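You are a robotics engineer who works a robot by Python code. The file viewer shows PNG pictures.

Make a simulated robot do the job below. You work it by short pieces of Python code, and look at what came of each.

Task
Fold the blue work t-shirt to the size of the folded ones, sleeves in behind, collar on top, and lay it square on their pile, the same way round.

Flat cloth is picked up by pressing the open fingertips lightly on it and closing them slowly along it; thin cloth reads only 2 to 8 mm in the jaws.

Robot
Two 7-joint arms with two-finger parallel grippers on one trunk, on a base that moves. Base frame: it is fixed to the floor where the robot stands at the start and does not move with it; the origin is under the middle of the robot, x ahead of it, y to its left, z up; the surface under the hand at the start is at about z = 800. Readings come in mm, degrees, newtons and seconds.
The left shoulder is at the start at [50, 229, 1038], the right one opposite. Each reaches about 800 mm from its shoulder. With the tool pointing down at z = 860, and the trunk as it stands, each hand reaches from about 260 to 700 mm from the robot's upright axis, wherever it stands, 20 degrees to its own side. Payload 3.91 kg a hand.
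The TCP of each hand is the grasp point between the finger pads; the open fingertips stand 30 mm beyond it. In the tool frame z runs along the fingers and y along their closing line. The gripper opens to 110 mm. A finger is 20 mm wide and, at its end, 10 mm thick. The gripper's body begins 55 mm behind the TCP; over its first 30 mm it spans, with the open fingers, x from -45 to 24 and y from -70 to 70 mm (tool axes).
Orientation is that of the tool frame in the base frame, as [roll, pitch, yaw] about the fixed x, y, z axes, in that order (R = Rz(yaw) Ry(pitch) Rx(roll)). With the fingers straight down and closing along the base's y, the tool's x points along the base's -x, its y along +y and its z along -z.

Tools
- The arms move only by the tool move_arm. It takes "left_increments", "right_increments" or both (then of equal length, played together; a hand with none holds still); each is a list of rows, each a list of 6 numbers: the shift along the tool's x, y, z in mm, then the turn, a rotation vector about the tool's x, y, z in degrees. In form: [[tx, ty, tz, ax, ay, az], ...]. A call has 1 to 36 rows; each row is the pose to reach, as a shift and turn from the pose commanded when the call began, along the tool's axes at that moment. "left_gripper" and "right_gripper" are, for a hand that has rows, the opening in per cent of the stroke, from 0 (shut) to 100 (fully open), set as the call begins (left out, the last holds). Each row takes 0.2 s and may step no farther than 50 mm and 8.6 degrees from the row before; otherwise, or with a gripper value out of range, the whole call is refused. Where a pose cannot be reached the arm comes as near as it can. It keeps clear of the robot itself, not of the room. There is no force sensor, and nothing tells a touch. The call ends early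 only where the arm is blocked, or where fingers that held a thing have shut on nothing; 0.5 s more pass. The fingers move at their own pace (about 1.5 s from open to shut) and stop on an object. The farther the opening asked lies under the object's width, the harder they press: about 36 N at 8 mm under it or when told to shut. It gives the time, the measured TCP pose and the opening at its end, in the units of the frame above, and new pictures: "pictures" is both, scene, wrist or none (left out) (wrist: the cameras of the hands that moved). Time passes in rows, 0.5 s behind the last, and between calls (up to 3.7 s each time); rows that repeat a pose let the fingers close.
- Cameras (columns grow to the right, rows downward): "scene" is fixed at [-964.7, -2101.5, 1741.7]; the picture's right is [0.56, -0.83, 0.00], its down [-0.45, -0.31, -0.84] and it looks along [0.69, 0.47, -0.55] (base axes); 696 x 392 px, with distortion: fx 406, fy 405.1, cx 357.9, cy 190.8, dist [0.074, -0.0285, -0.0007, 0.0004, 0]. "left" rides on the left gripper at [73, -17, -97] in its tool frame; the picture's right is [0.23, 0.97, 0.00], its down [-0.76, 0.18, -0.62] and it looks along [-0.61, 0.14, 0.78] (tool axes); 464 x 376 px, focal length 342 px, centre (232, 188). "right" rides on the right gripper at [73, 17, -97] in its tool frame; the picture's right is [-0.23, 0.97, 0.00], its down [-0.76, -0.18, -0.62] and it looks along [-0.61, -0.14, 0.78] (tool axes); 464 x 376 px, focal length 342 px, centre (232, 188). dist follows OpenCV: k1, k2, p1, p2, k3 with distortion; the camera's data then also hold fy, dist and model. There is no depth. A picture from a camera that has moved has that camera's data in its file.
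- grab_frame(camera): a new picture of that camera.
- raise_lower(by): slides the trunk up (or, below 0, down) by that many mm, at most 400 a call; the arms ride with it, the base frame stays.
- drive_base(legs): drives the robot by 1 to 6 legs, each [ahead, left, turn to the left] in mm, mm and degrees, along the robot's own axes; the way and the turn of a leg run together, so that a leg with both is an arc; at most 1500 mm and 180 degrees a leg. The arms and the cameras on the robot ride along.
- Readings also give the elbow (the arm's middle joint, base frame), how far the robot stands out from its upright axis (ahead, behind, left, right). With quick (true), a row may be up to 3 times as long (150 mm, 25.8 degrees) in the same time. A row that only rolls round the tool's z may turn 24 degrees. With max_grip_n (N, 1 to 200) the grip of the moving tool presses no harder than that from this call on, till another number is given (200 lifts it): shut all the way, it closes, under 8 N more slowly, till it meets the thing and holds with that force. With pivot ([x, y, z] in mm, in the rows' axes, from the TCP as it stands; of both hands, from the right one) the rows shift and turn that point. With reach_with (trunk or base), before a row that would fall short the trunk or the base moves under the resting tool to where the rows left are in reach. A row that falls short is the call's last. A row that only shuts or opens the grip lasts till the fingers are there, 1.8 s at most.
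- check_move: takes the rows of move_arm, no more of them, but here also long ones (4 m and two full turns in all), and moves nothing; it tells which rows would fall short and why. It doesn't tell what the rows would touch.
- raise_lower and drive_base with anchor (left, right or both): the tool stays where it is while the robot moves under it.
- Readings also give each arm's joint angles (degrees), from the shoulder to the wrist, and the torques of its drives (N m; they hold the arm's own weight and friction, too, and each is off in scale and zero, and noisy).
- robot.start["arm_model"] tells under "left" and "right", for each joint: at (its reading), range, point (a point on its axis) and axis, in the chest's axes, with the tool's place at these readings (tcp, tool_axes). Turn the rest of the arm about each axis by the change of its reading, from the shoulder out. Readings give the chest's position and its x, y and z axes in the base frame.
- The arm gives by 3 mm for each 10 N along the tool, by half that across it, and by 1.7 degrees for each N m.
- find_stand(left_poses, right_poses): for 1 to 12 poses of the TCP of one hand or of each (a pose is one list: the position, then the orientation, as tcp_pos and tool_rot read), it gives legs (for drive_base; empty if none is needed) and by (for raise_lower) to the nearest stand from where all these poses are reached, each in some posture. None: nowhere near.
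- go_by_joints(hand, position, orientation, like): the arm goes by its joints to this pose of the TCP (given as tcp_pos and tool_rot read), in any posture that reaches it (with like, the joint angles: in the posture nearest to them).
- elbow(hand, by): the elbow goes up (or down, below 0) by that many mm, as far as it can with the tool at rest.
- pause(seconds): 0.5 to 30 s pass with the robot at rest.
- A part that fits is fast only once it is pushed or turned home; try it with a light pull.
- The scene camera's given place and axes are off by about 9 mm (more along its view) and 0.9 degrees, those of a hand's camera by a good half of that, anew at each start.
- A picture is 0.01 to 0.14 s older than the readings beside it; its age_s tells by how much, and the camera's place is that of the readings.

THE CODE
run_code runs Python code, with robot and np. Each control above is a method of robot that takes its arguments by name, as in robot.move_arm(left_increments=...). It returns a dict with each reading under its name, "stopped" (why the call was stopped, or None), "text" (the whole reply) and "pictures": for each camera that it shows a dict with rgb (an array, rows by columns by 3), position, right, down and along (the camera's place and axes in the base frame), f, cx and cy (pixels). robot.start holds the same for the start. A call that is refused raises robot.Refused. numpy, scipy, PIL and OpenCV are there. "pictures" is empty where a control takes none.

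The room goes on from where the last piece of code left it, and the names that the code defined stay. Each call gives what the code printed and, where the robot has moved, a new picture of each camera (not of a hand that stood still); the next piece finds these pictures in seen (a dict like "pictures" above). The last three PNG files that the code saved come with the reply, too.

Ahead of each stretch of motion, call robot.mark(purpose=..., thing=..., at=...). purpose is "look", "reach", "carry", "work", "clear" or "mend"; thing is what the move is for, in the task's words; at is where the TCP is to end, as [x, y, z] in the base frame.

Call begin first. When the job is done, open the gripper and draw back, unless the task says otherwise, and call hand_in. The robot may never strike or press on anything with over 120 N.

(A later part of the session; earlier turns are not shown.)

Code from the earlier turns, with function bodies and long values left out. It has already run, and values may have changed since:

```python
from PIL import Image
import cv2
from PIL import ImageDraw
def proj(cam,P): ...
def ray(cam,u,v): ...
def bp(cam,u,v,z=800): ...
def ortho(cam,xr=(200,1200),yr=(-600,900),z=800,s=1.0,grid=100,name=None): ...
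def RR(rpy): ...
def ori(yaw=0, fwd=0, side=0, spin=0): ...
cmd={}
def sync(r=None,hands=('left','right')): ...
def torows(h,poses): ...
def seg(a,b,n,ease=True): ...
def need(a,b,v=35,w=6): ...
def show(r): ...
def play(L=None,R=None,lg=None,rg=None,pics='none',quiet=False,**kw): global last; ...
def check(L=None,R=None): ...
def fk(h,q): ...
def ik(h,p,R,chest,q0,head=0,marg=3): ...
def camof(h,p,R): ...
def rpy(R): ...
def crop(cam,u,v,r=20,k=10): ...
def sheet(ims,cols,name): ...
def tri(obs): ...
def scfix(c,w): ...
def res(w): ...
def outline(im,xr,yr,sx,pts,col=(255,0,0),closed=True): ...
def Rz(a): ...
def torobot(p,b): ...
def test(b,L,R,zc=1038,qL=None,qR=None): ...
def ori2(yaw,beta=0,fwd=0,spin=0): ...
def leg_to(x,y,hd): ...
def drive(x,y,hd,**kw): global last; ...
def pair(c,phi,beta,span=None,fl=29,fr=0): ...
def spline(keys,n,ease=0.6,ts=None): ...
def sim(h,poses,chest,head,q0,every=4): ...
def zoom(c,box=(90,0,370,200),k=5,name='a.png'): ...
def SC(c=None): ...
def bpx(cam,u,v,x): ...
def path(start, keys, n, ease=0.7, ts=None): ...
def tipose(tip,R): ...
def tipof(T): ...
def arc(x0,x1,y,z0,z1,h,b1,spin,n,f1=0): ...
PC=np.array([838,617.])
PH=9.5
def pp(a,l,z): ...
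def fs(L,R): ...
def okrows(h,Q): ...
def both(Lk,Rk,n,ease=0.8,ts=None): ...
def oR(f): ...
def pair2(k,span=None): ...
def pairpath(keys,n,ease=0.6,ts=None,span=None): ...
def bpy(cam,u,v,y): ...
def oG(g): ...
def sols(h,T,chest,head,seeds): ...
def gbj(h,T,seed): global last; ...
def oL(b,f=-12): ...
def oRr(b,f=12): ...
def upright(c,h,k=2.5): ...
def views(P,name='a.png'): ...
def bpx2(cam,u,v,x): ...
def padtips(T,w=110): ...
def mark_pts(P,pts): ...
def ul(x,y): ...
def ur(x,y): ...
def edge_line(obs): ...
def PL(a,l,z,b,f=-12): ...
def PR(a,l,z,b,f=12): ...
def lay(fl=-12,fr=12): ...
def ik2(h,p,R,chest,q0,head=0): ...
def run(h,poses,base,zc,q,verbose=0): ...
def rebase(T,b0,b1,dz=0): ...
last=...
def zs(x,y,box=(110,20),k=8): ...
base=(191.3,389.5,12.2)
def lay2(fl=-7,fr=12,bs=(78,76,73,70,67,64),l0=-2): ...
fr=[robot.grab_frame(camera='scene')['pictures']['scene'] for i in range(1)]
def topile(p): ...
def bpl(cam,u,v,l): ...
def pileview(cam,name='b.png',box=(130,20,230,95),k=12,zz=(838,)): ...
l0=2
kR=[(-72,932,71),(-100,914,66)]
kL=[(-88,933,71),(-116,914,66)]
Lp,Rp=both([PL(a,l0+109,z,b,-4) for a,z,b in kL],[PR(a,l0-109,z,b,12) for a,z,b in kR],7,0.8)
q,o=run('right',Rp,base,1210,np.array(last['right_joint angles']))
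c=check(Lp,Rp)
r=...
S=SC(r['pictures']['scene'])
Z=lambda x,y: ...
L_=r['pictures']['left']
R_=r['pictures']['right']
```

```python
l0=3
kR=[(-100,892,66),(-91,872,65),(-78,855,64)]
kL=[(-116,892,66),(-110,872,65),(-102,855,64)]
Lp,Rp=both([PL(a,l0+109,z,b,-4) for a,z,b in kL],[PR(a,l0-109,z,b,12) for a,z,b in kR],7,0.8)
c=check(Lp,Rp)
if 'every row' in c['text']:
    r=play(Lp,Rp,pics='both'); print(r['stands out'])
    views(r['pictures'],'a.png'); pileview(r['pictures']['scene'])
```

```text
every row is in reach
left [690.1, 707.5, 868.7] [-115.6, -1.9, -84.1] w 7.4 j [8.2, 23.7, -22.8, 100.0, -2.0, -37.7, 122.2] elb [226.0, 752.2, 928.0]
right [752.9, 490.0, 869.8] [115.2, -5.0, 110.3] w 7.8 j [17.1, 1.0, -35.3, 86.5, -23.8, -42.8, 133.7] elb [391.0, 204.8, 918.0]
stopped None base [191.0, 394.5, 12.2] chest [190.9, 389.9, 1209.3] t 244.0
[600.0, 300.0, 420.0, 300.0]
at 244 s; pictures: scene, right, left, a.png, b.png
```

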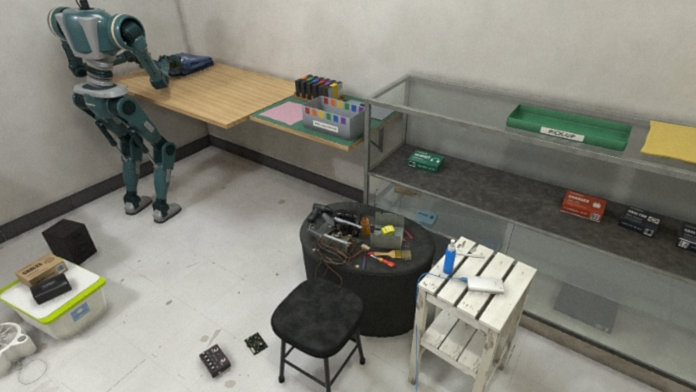

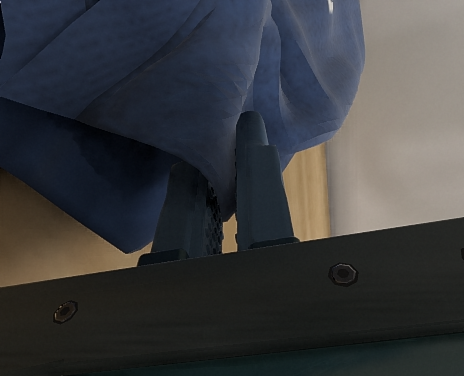

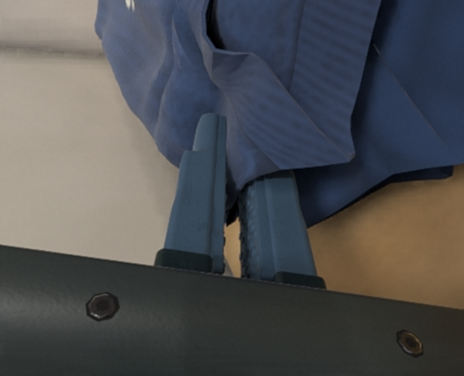

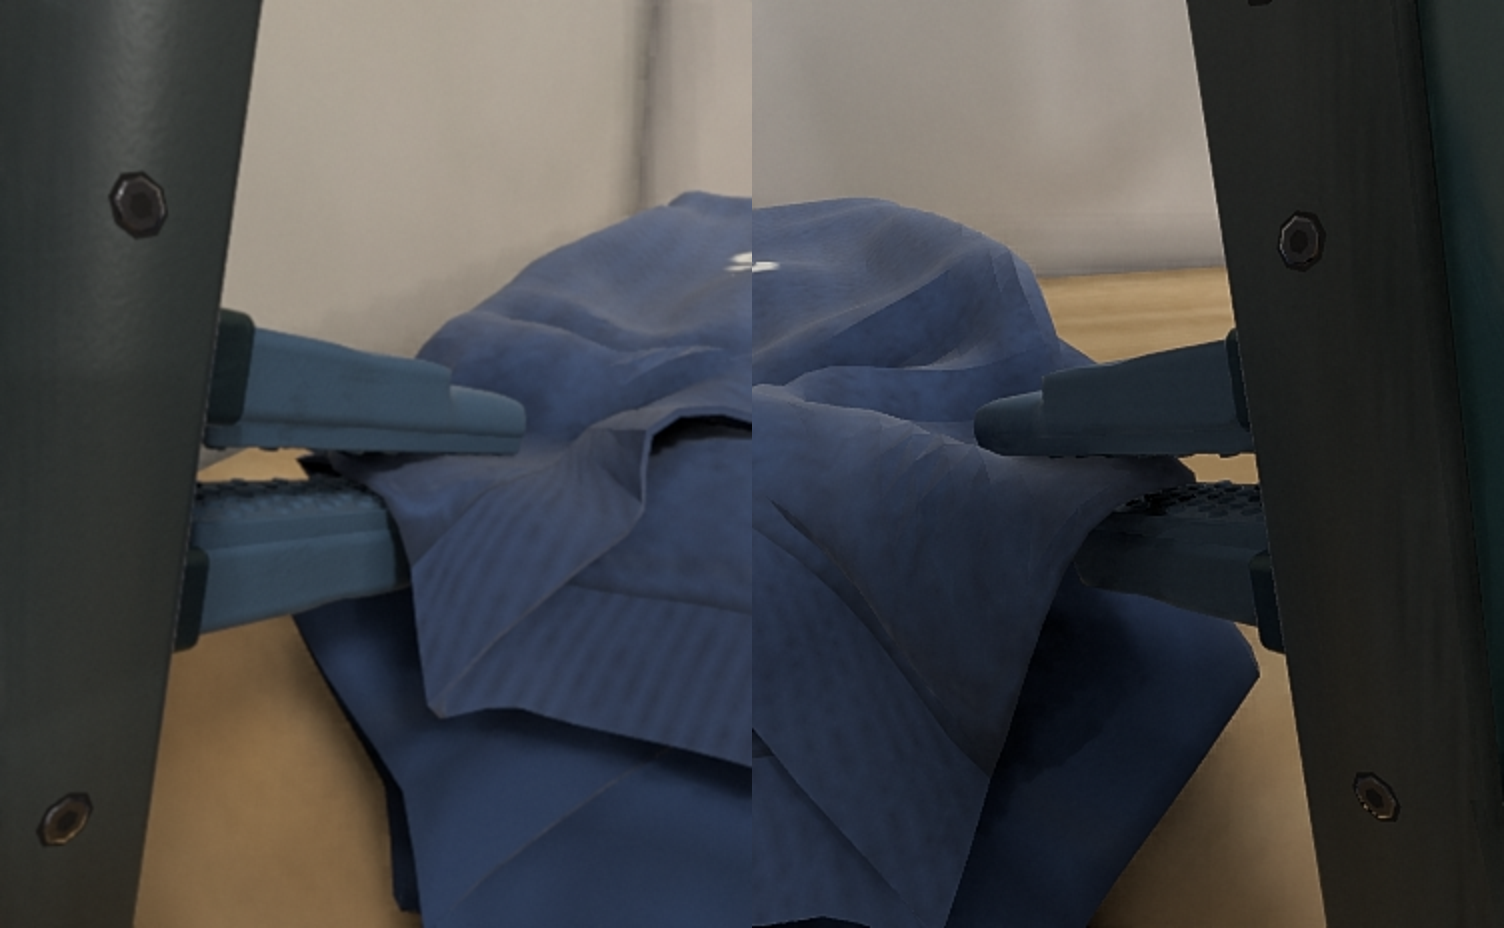

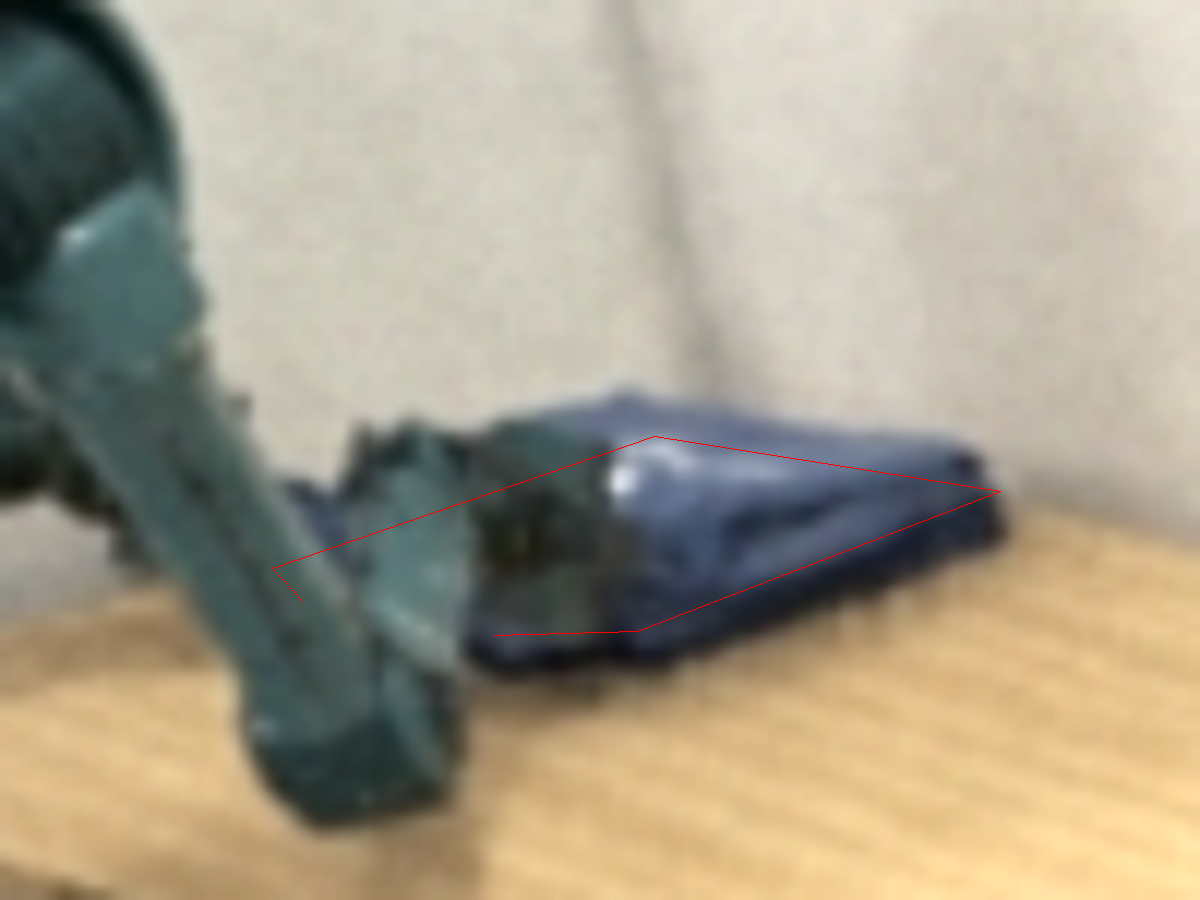

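```python
Lp,Rp=both([PL(-124,l0+110,855,64,-4)],[PR(-107,l0-110,855,64,12)],5,0.8)
r=play(Lp,Rp,pics='both'); print(r['stands out'])
views(r['pictures'],'a.png'); pileview(r['pictures']['scene'])
```

```text
left [668.8, 705.8, 868.3] [-115.9, -1.8, -83.9] w 7.4 j [4.1, 24.4, -21.5, 104.3, -3.1, -38.5, 122.6] elb [204.9, 752.1, 927.0]
right [726.2, 484.3, 868.3] [115.4, -4.9, 110.3] w 7.8 j [13.0, 2.4, -36.7, 92.2, -25.8, -44.9, 134.6] elb [371.9, 193.0, 910.8]
stopped None base [191.1, 394.5, 12.2] chest [191.5, 390.1, 1209.9] t 249.3
[570.0, 300.0, 420.0, 300.0]
at 249 s; pictures: scene, right, left, a.png, b.png
```

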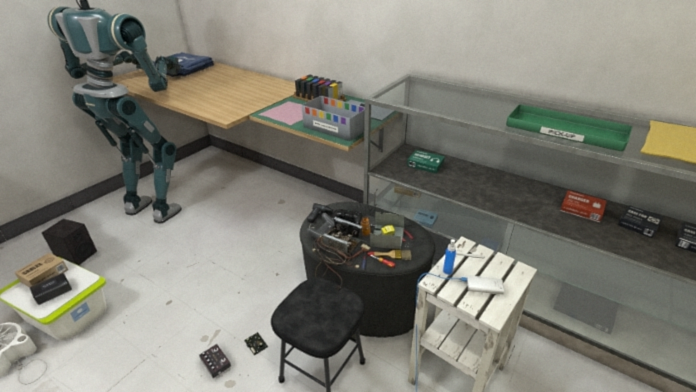

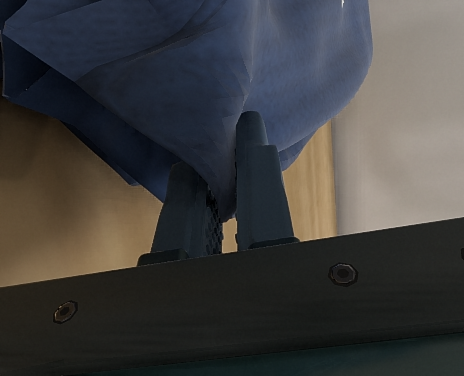

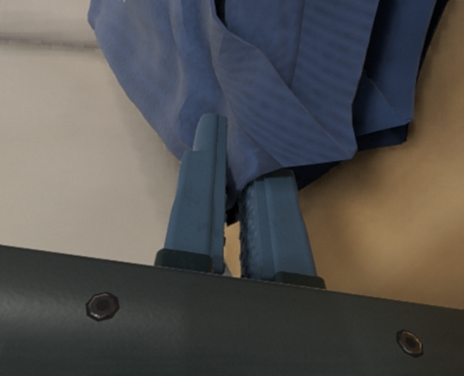

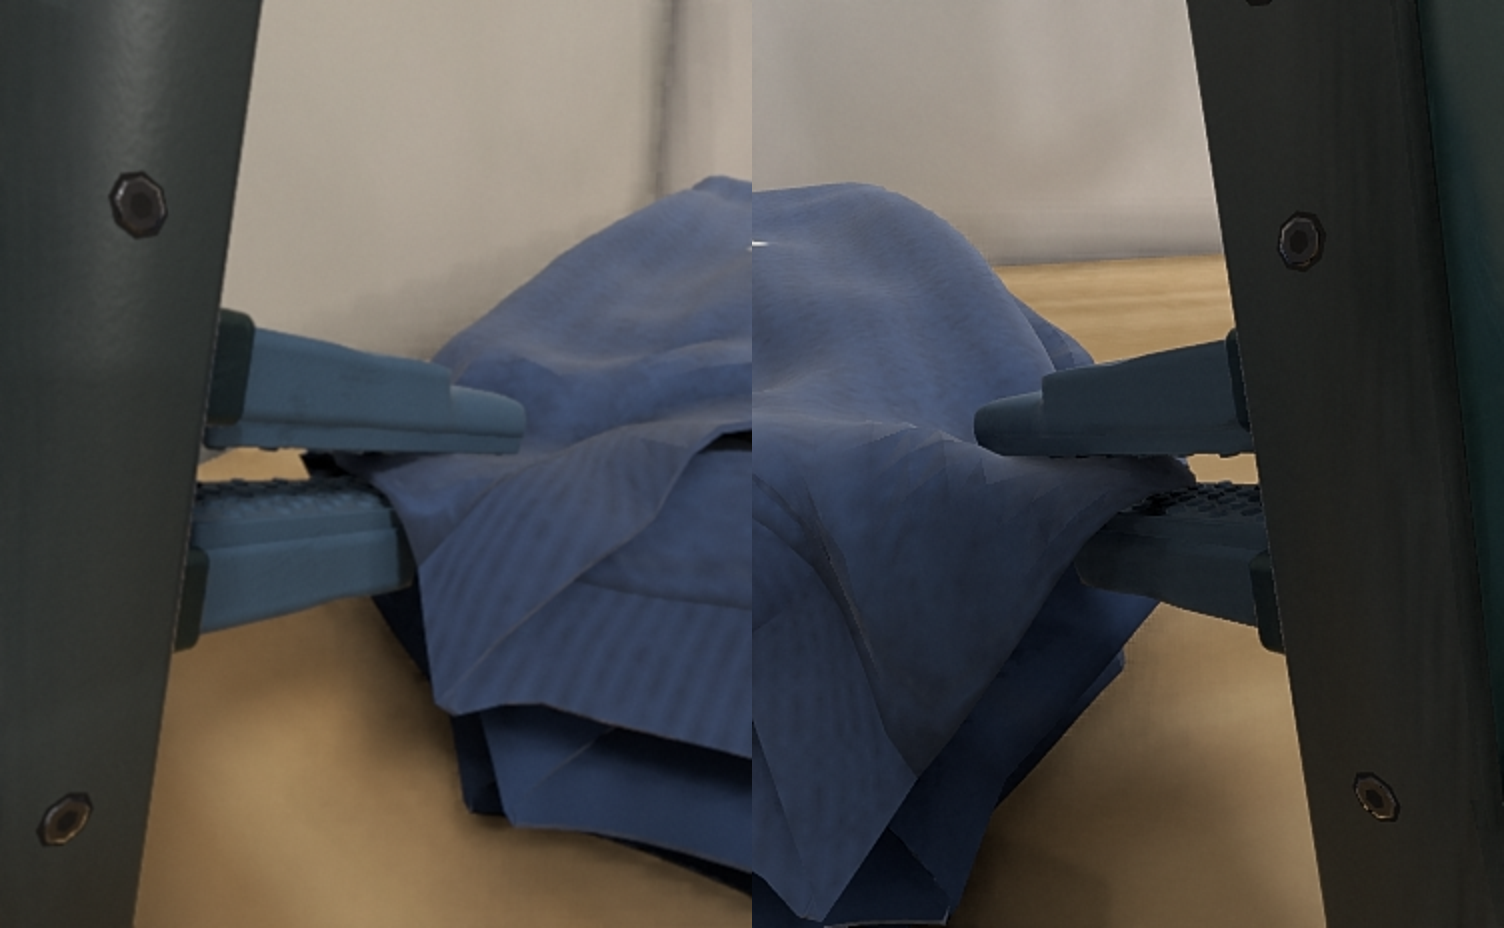

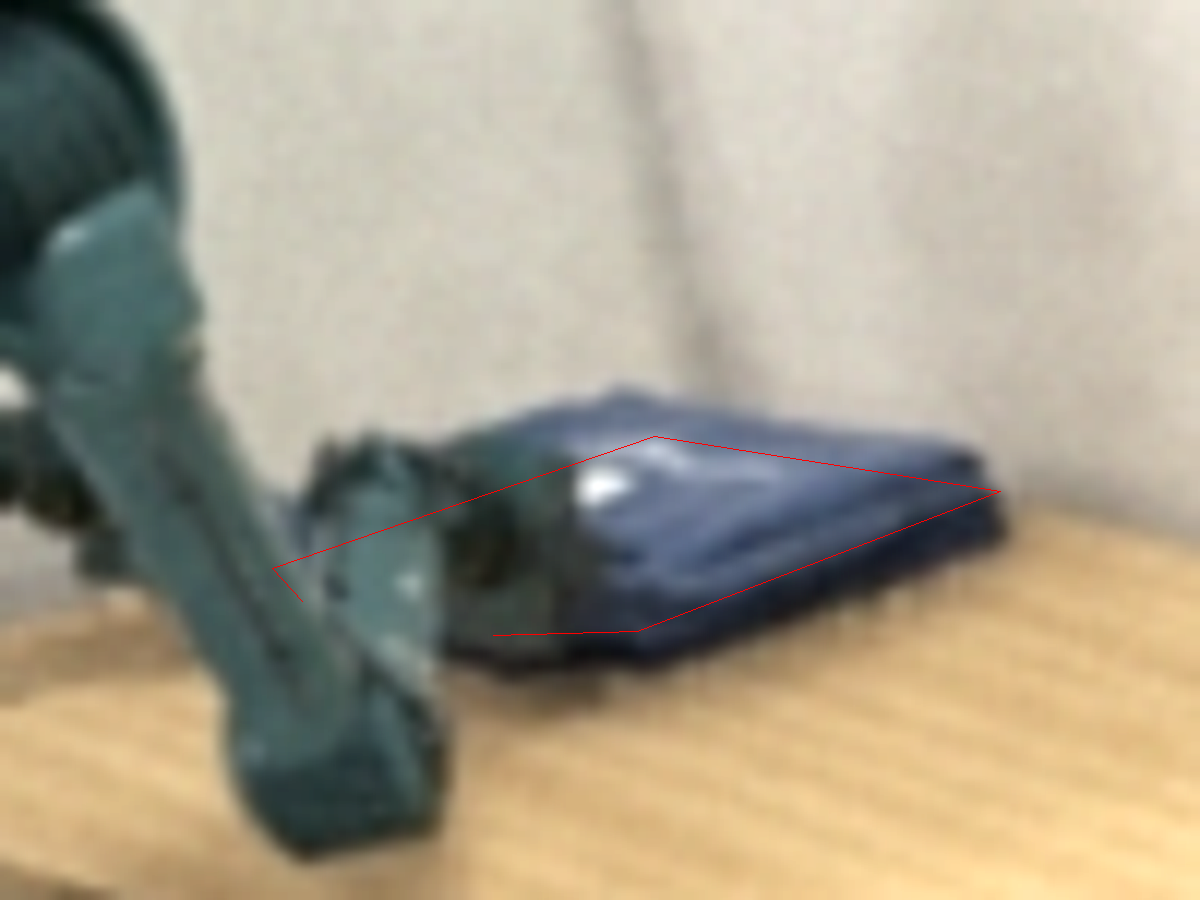

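```python
A1=PL(-124,l0+110,858,64,-4); B1=PR(-107,l0-110,858,64,12)
A2=PL(-175,l0+119,864,64,-4); B2=PR(-160,l0-122,864,64,12)
A3=PL(-215,l0+116,885,62,-2); B3=PR(-205,l0-130,885,62,12)
robot.mark(purpose='clear',thing='blue work t-shirt',at=[float(v) for v in A3[0]])
Lp=seg(cmd['left'],A1,2)+[A1]*2+path(A1,[A2,A3],9,0.8); Rp=seg(cmd['right'],B1,2)+[B1]*2+path(B1,[B2,B3],9,0.8)
q,o=run('left',Lp,base,1210,np.array(last['left_joint angles'])); print([int(k[4][1]) for k in o])
q,o=run('right',Rp,base,1210,np.array(last['right_joint angles'])); print([k[4].round().tolist() for k in o[-1:]])
c=check(Lp,Rp)
if 'every row' in c['text']:
    r=play(Lp,Rp,lg=26,rg=26,pics='both'); print(r['stands out'])
    views(r['pictures'],'a.png'); pileview(r['pictures']['scene'])
```

```text
[752, 752, 752, 752, 753, 754, 756, 758, 760, 760, 758, 757, 756]
[[305.0, 150.0, 901.0]]
every row is in reach
left [579.1, 695.5, 898.5] [-117.8, -1.1, -82.4] w 28.5 j [-11.5, 28.7, -16.8, 125.1, -6.4, -47.5, 124.9] elb [128.0, 757.8, 936.9]
right [632.3, 447.5, 898.7] [117.5, -5.6, 110.2] w 28.9 j [-0.7, 8.0, -39.5, 116.0, -27.2, -56.2, 131.7] elb [306.0, 149.1, 901.1]
stopped None base [191.0, 394.5, 12.2] chest [191.5, 390.1, 1209.9] t 252.6
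[480.0, 300.0, 440.0, 320.0]
at 253 s; pictures: scene, right, left, a.png, b.png
```

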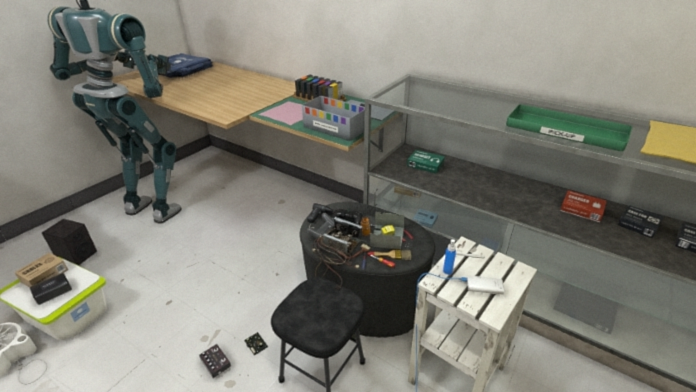

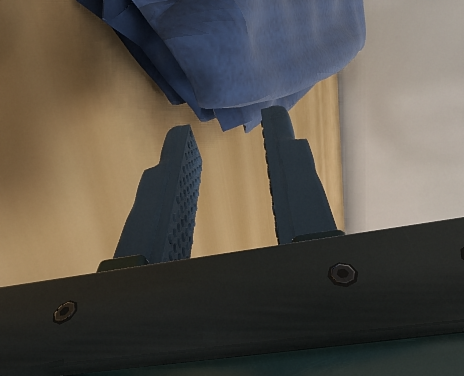

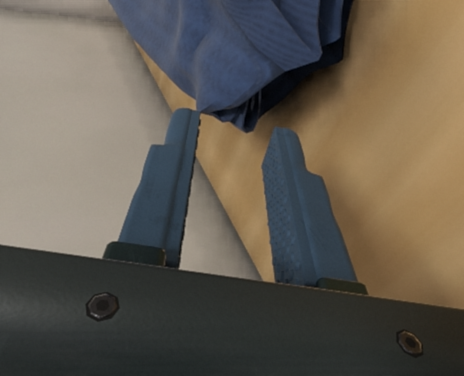

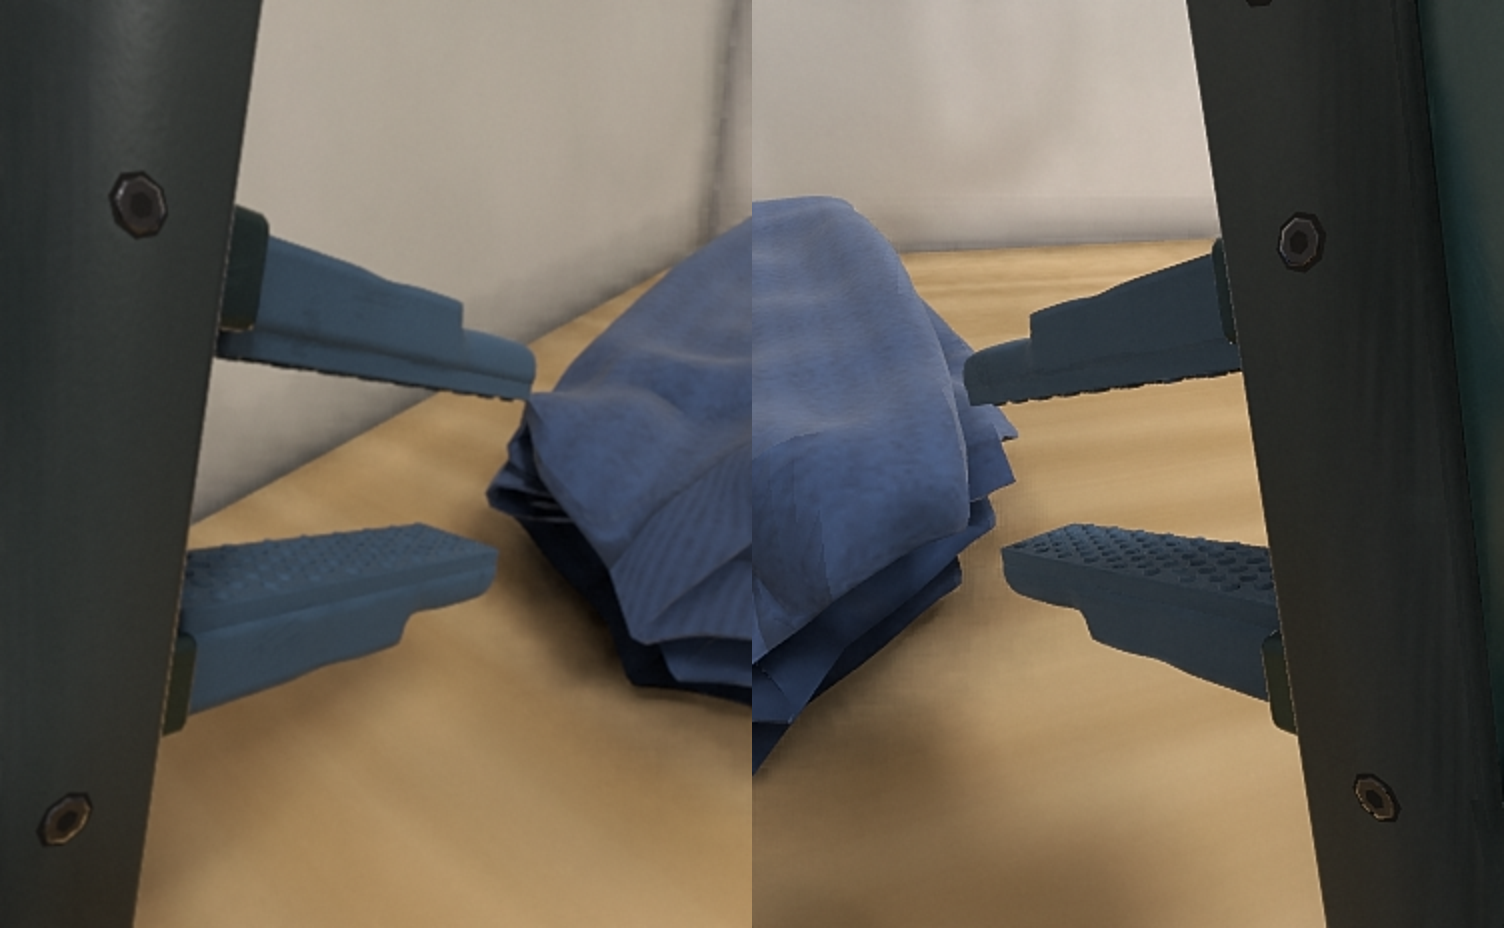

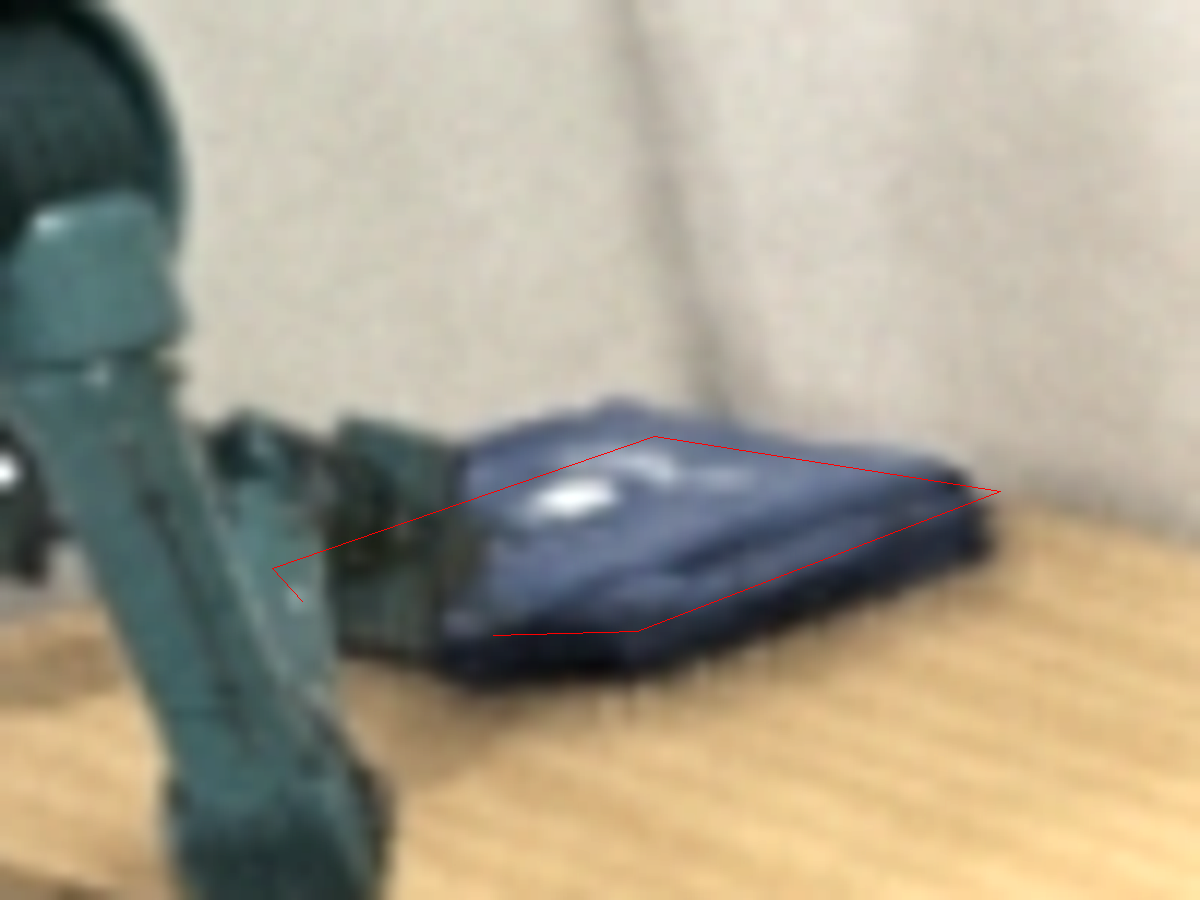

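```python
PR2=r['pictures']
S=SC(PR2['scene'])
def two(c1,c2,box=(150,45,225,85),k=14,name='b.png'):
    ims=[]
    for c in (c1,c2):
        im=Image.fromarray(c['rgb'][box[1]:box[3],box[0]:box[2]]).resize(((box[2]-box[0])*k,(box[3]-box[1])*k),Image.BICUBIC); im=Image.eval(im,lambda v:min(255,int(v*1.4))); d=ImageDraw.Draw(im,'RGBA')
        for x in range(0,im.width,100): d.line([(x,0),(x,im.height)],fill=(255,255,0,70)); d.text((x+2,2),str(x),fill=(255,0,0))
        for y in range(0,im.height,100): d.line([(0,y),(im.width,y)],fill=(255,255,0,70)); d.text((2,y+2),str(y),fill=(255,0,0))
        ims.append(im)
    sheet(ims,1,name)
two(robot.start['pictures']['scene'],PR2['scene'])
L_=PR2['left']; R_=PR2['right']
print('L bottom collar tip',topile(bp(L_,*ul(633,683),803)).round(),' top-of-pile tip',topile(bp(L_,*ul(677,678),830)).round(),'mine',topile(bp(L_,*ul(635,642),848)).round())
print('R bottom shoulder',topile(bp(R_,*ur(961,582),808)).round(),' top shoulder',topile(bp(R_,*ur(995,520),830)).round(),'tip',topile(bp(R_,*ur(790,722),828)).round())
```

```text
L bottom collar tip [-183.   91.  803.]  top-of-pile tip [-201.   76.  830.] mine [-212.   83.  848.]
R bottom shoulder [-151. -122.  808.]  top shoulder [-152. -135.  830.] tip [-200.  -69.  828.]
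at 253 s; pictures: b.png
```

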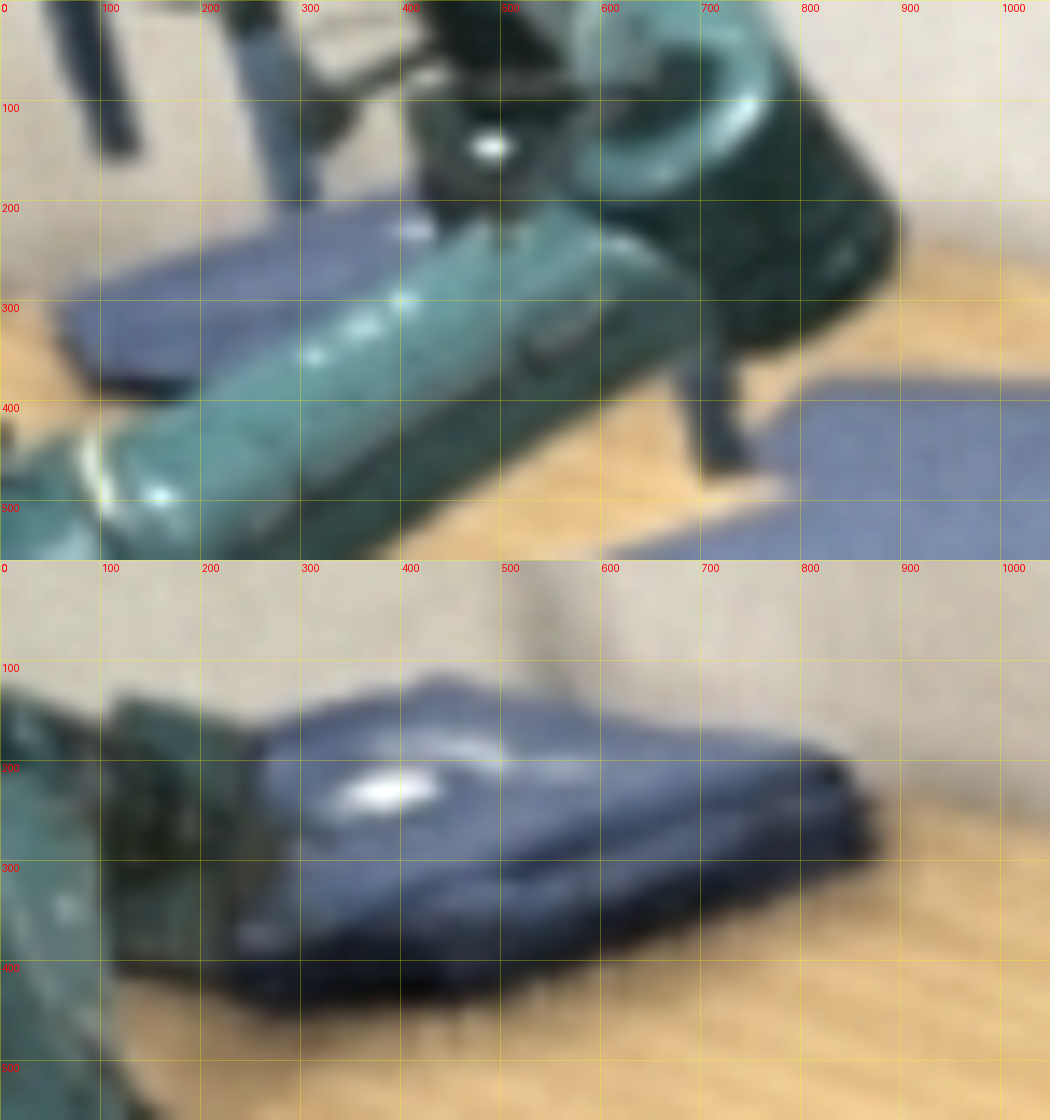

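```python
two(fr[0],PR2['scene'])
def camof(h,T):
    p,R=T
    if h=='right': o,rt,dn,al=[73,17,-97],[-.23,.97,0],[-.76,-.18,-.62],[-.61,-.14,.78]
    else: o,rt,dn,al=[73,-17,-97],[.23,.97,0],[-.76,.18,-.62],[-.61,.14,.78]
    return dict(position=p+R.apply(o),right=R.apply(rt),down=R.apply(dn),along=R.apply(al),f=342,cx=232,cy=188)
cor=[pp(a,l,z) for a,l,z in ((160,150,860),(160,-150,860),(160,-150,800),(-165,150,830),(-165,-150,830),(-215,80,830),(-215,-80,830))]
res=[]
for a in (-260,-200,-140):
  for l in (-260,-200,-140):
    for z in (1120,1200):
      for b in (25,35,45):
        for f in (30,40,50,60):
          T=PR(a,l,z,b,f); c_=camof('right',T); uv=proj(c_,np.array(cor))
          m=min(uv[:,0].min(),464-uv[:,0].max(),uv[:,1].min(),(275-0.13*uv[:,0]-uv[:,1]).min())
          if m>-5: res.append((m,a,l,z,b,f))
res.sort(reverse=True); print(len(res))
for m,a,l,z,b,f in res[:25]:
    T=PR(a,l,z,b,f); q,o=run('right',seg(cmd['right'],T,4),base,1210,np.array(last['right_joint angles']))
    print(round(m),a,l,z,b,f,q.round().astype(int),round(max(k[2] for k in o),1),o[-1][4].round(),topile(camof('right',T)['position']).round())
```

```text
61
31 -260 -200 1200 35 50 [  47   15    1  130   74 -112  139] 0.0 [ 533.  147. 1021.] [-325. -250. 1322.]
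29 -260 -200 1200 45 50 [  43   20   -1  135   72 -102  132] 0.0 [ 519.  116. 1011.] [-345. -250. 1309.]
27 -140 -260 1200 25 60 [  54   23    1   93   85 -104  119] 0.0 [ 552.  110. 1058.] [-178. -333. 1322.]
26 -260 -200 1200 25 50 [  50   18   -2  125   80 -112  147] 0.0 [ 544.  133. 1038.] [-303. -250. 1332.]
25 -200 -200 1200 35 50 [  50   14   -1  118   69 -108  129] 0.0 [ 541.  152. 1031.] [-265. -250. 1322.]
24 -200 -200 1200 25 50 [  53   14   -2  112   73 -112  136] 0.0 [ 552.  156. 1047.] [-243. -250. 1332.]
24 -200 -260 1200 25 60 [  47   26    4  107   90 -104  128] 0.0 [ 531.   90. 1036.] [-238. -333. 1322.]
23 -260 -260 1120 35 60 [ 19  39   7 127  95 -82 115] 0.0 [424.   3. 990.] [-319. -333. 1234.]
23 -140 -260 1200 35 60 [ 51  26  -1  97  86 -96 112] 0.0 [ 540.   90. 1049.] [-199. -333. 1314.]
23 -140 -200 1200 25 50 [  58   10   -1   98   66 -111  125] 0.0 [ 563.  180. 1064.] [-183. -250. 1332.]
21 -260 -260 1200 25 60 [  42   29    8  120   96 -103  137] 0.0 [ 510.   67. 1022.] [-298. -333. 1322.]
21 -260 -260 1120 45 60 [ 13  44   8 129  96 -72 105] 0.0 [401. -21. 998.] [-338. -333. 1222.]
19 -200 -260 1200 35 60 [ 44  30   3 112  91 -96 120] 0.0 [ 516.   66. 1030.] [-259. -333. 1314.]
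19 -140 -200 1200 35 50 [  54   14   -4  104   66 -103  120] 0.0 [ 554.  158. 1050.] [-205. -250. 1322.]
18 -200 -200 1200 45 50 [ 46  20  -4 123  69 -98 123] 0.0 [ 529.  122. 1020.] [-285. -250. 1309.]
17 -200 -260 1200 45 60 [ 39  34   2 115  91 -87 112] 0.0 [ 499.   42. 1025.] [-278. -333. 1302.]
17 -200 -260 1120 25 60 [ 33  31   2 110  91 -94 118] 0.0 [481.  56. 998.] [-238. -333. 1242.]
17 -260 -260 1120 25 60 [ 24  34   7 123  95 -92 124] 0.0 [445.  29. 986.] [-298. -333. 1242.]
15 -260 -260 1200 35 60 [ 37  34   8 124  96 -95 128] 0.0 [ 492.   42. 1018.] [-319. -333. 1314.]
15 -140 -260 1200 45 60 [ 47  30  -2 102  88 -88 104] 0.0 [ 526.   69. 1040.] [-218. -333. 1302.]
14 -200 -260 1120 35 60 [ 29  35   1 114  92 -85 110] 0.0 [464.  32. 998.] [-259. -333. 1234.]
13 -140 -140 1120 25 50 [  46    6   -8  101   59 -101  122] 0.0 [ 526.  196. 1011.] [-183. -190. 1252.]
13 -200 -140 1120 25 50 [  40    6   -8  116   59 -106  129] 0.0 [504. 193. 987.] [-243. -190. 1252.]
12 -140 -260 1120 25 60 [ 42  27  -2  95  87 -95 111] 0.0 [ 514.   83. 1017.] [-178. -333. 1242.]
12 -260 -260 1200 45 60 [ 32  38   9 128  96 -86 119] 0.0 [ 471.   17. 1016.] [-338. -333. 1302.]
at 253 s; pictures: b.png
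```

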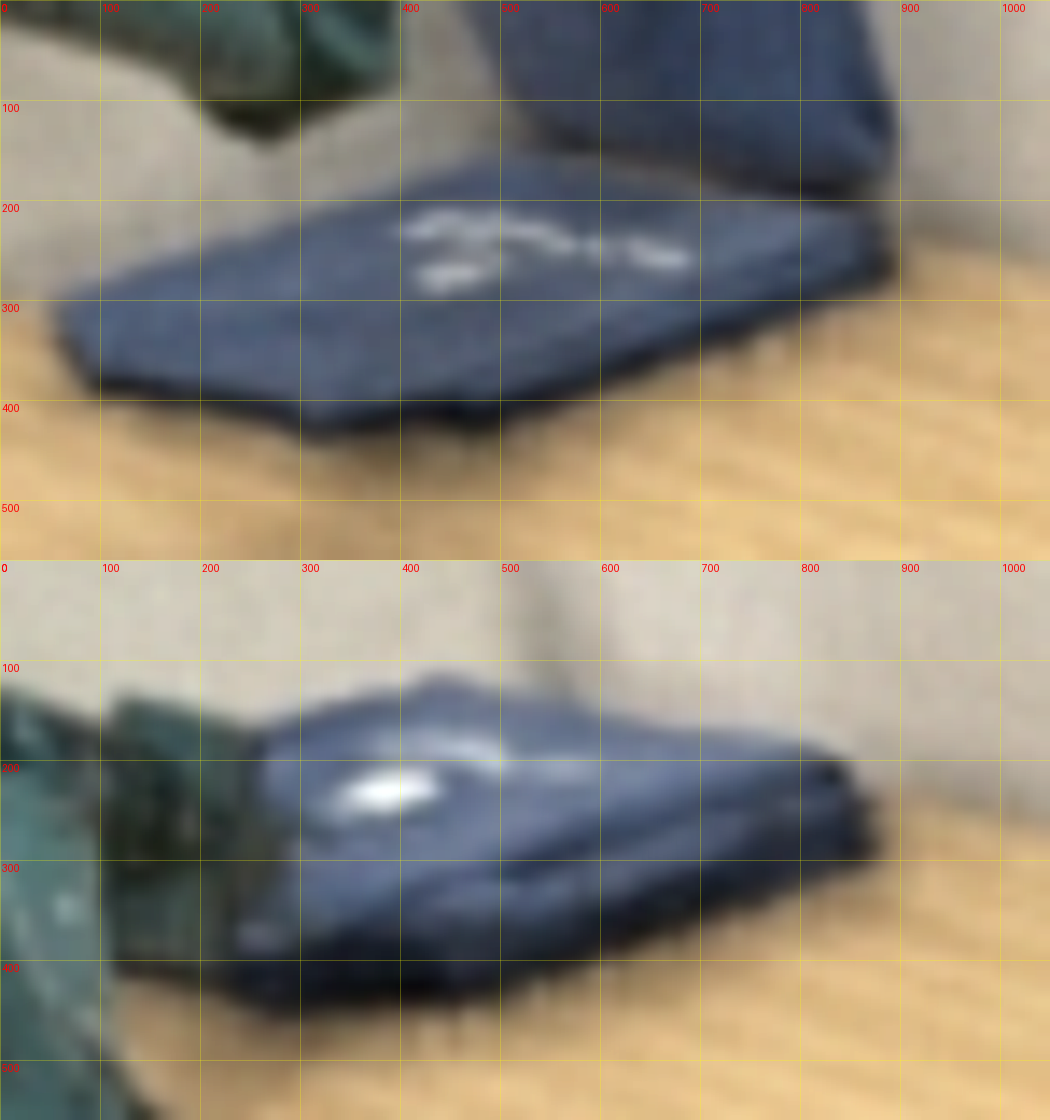

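```python
T=PR(-150,-150,1120,28,50)
Rp=path(cmd['right'],[PR(-205,-138,960,54,20),T],14,0.8)
robot.mark(purpose='clear',thing='blue work t-shirt on the pile',at=[float(v) for v in T[0]])
c=check(None,Rp)
if 'every row' in c['text']:
    r=play(None,Rp,rg=100,pics='both'); PT=r['pictures']
    Image.fromarray(PT['right']['rgb']).resize((1392,1128),Image.BICUBIC).rotate(90,expand=True).save('a.png'); pileview(PT['scene'])
def portho(cam,z,name,ar=(-260,220),lr=(-220,220),s=2.2):
    As=np.arange(ar[1],ar[0],-1/s); Ls=np.arange(lr[1],lr[0],-1/s); A,L=np.meshgrid(As,Ls,indexing='ij')
    W=Rz(PH).apply(np.stack([A,L,np.zeros_like(A)],-1).reshape(-1,3)).reshape(A.shape+(3,))+np.r_[PC,z]
    uv=np.nan_to_num(proj(cam,W),nan=-100).astype(np.float32)
    im=Image.fromarray(cv2.remap(cam['rgb'],uv[...,0],uv[...,1],cv2.INTER_CUBIC)); d=ImageDraw.Draw(im,'RGBA')
    for a in range(-250,221,50): y=(ar[1]-a)*s; d.line([(0,y),(im.width,y)],fill=(255,255,0,60)); d.text((2,y+1),str(a),fill=(255,255,0))
    for l in range(-200,221,50): x=(lr[1]-l)*s; d.line([(x,0),(x,im.height)],fill=(255,255,0,60)); d.text((x+2,2),str(l),fill=(255,255,0))
    im.save(name); return im
portho(PT['right'],852,'c.png')
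```

```text
every row is in reach
left [579.0, 695.7, 898.3] [-117.8, -1.1, -82.4] w 28.5 j [-11.5, 28.7, -16.8, 125.1, -6.5, -47.4, 124.9] elb [127.0, 758.1, 936.9]
right [710.1, 420.5, 1136.9] [140.6, -42.6, 128.7] w 109.5 j [44.3, 9.6, -9.2, 105.3, 60.9, -98.9, 121.9] elb [521.0, 176.9, 1004.9]
stopped None base [191.0, 394.5, 12.2] chest [191.4, 390.2, 1210.2] t 255.9
at 256 s; pictures: scene, right, a.png, b.png, c.png
```

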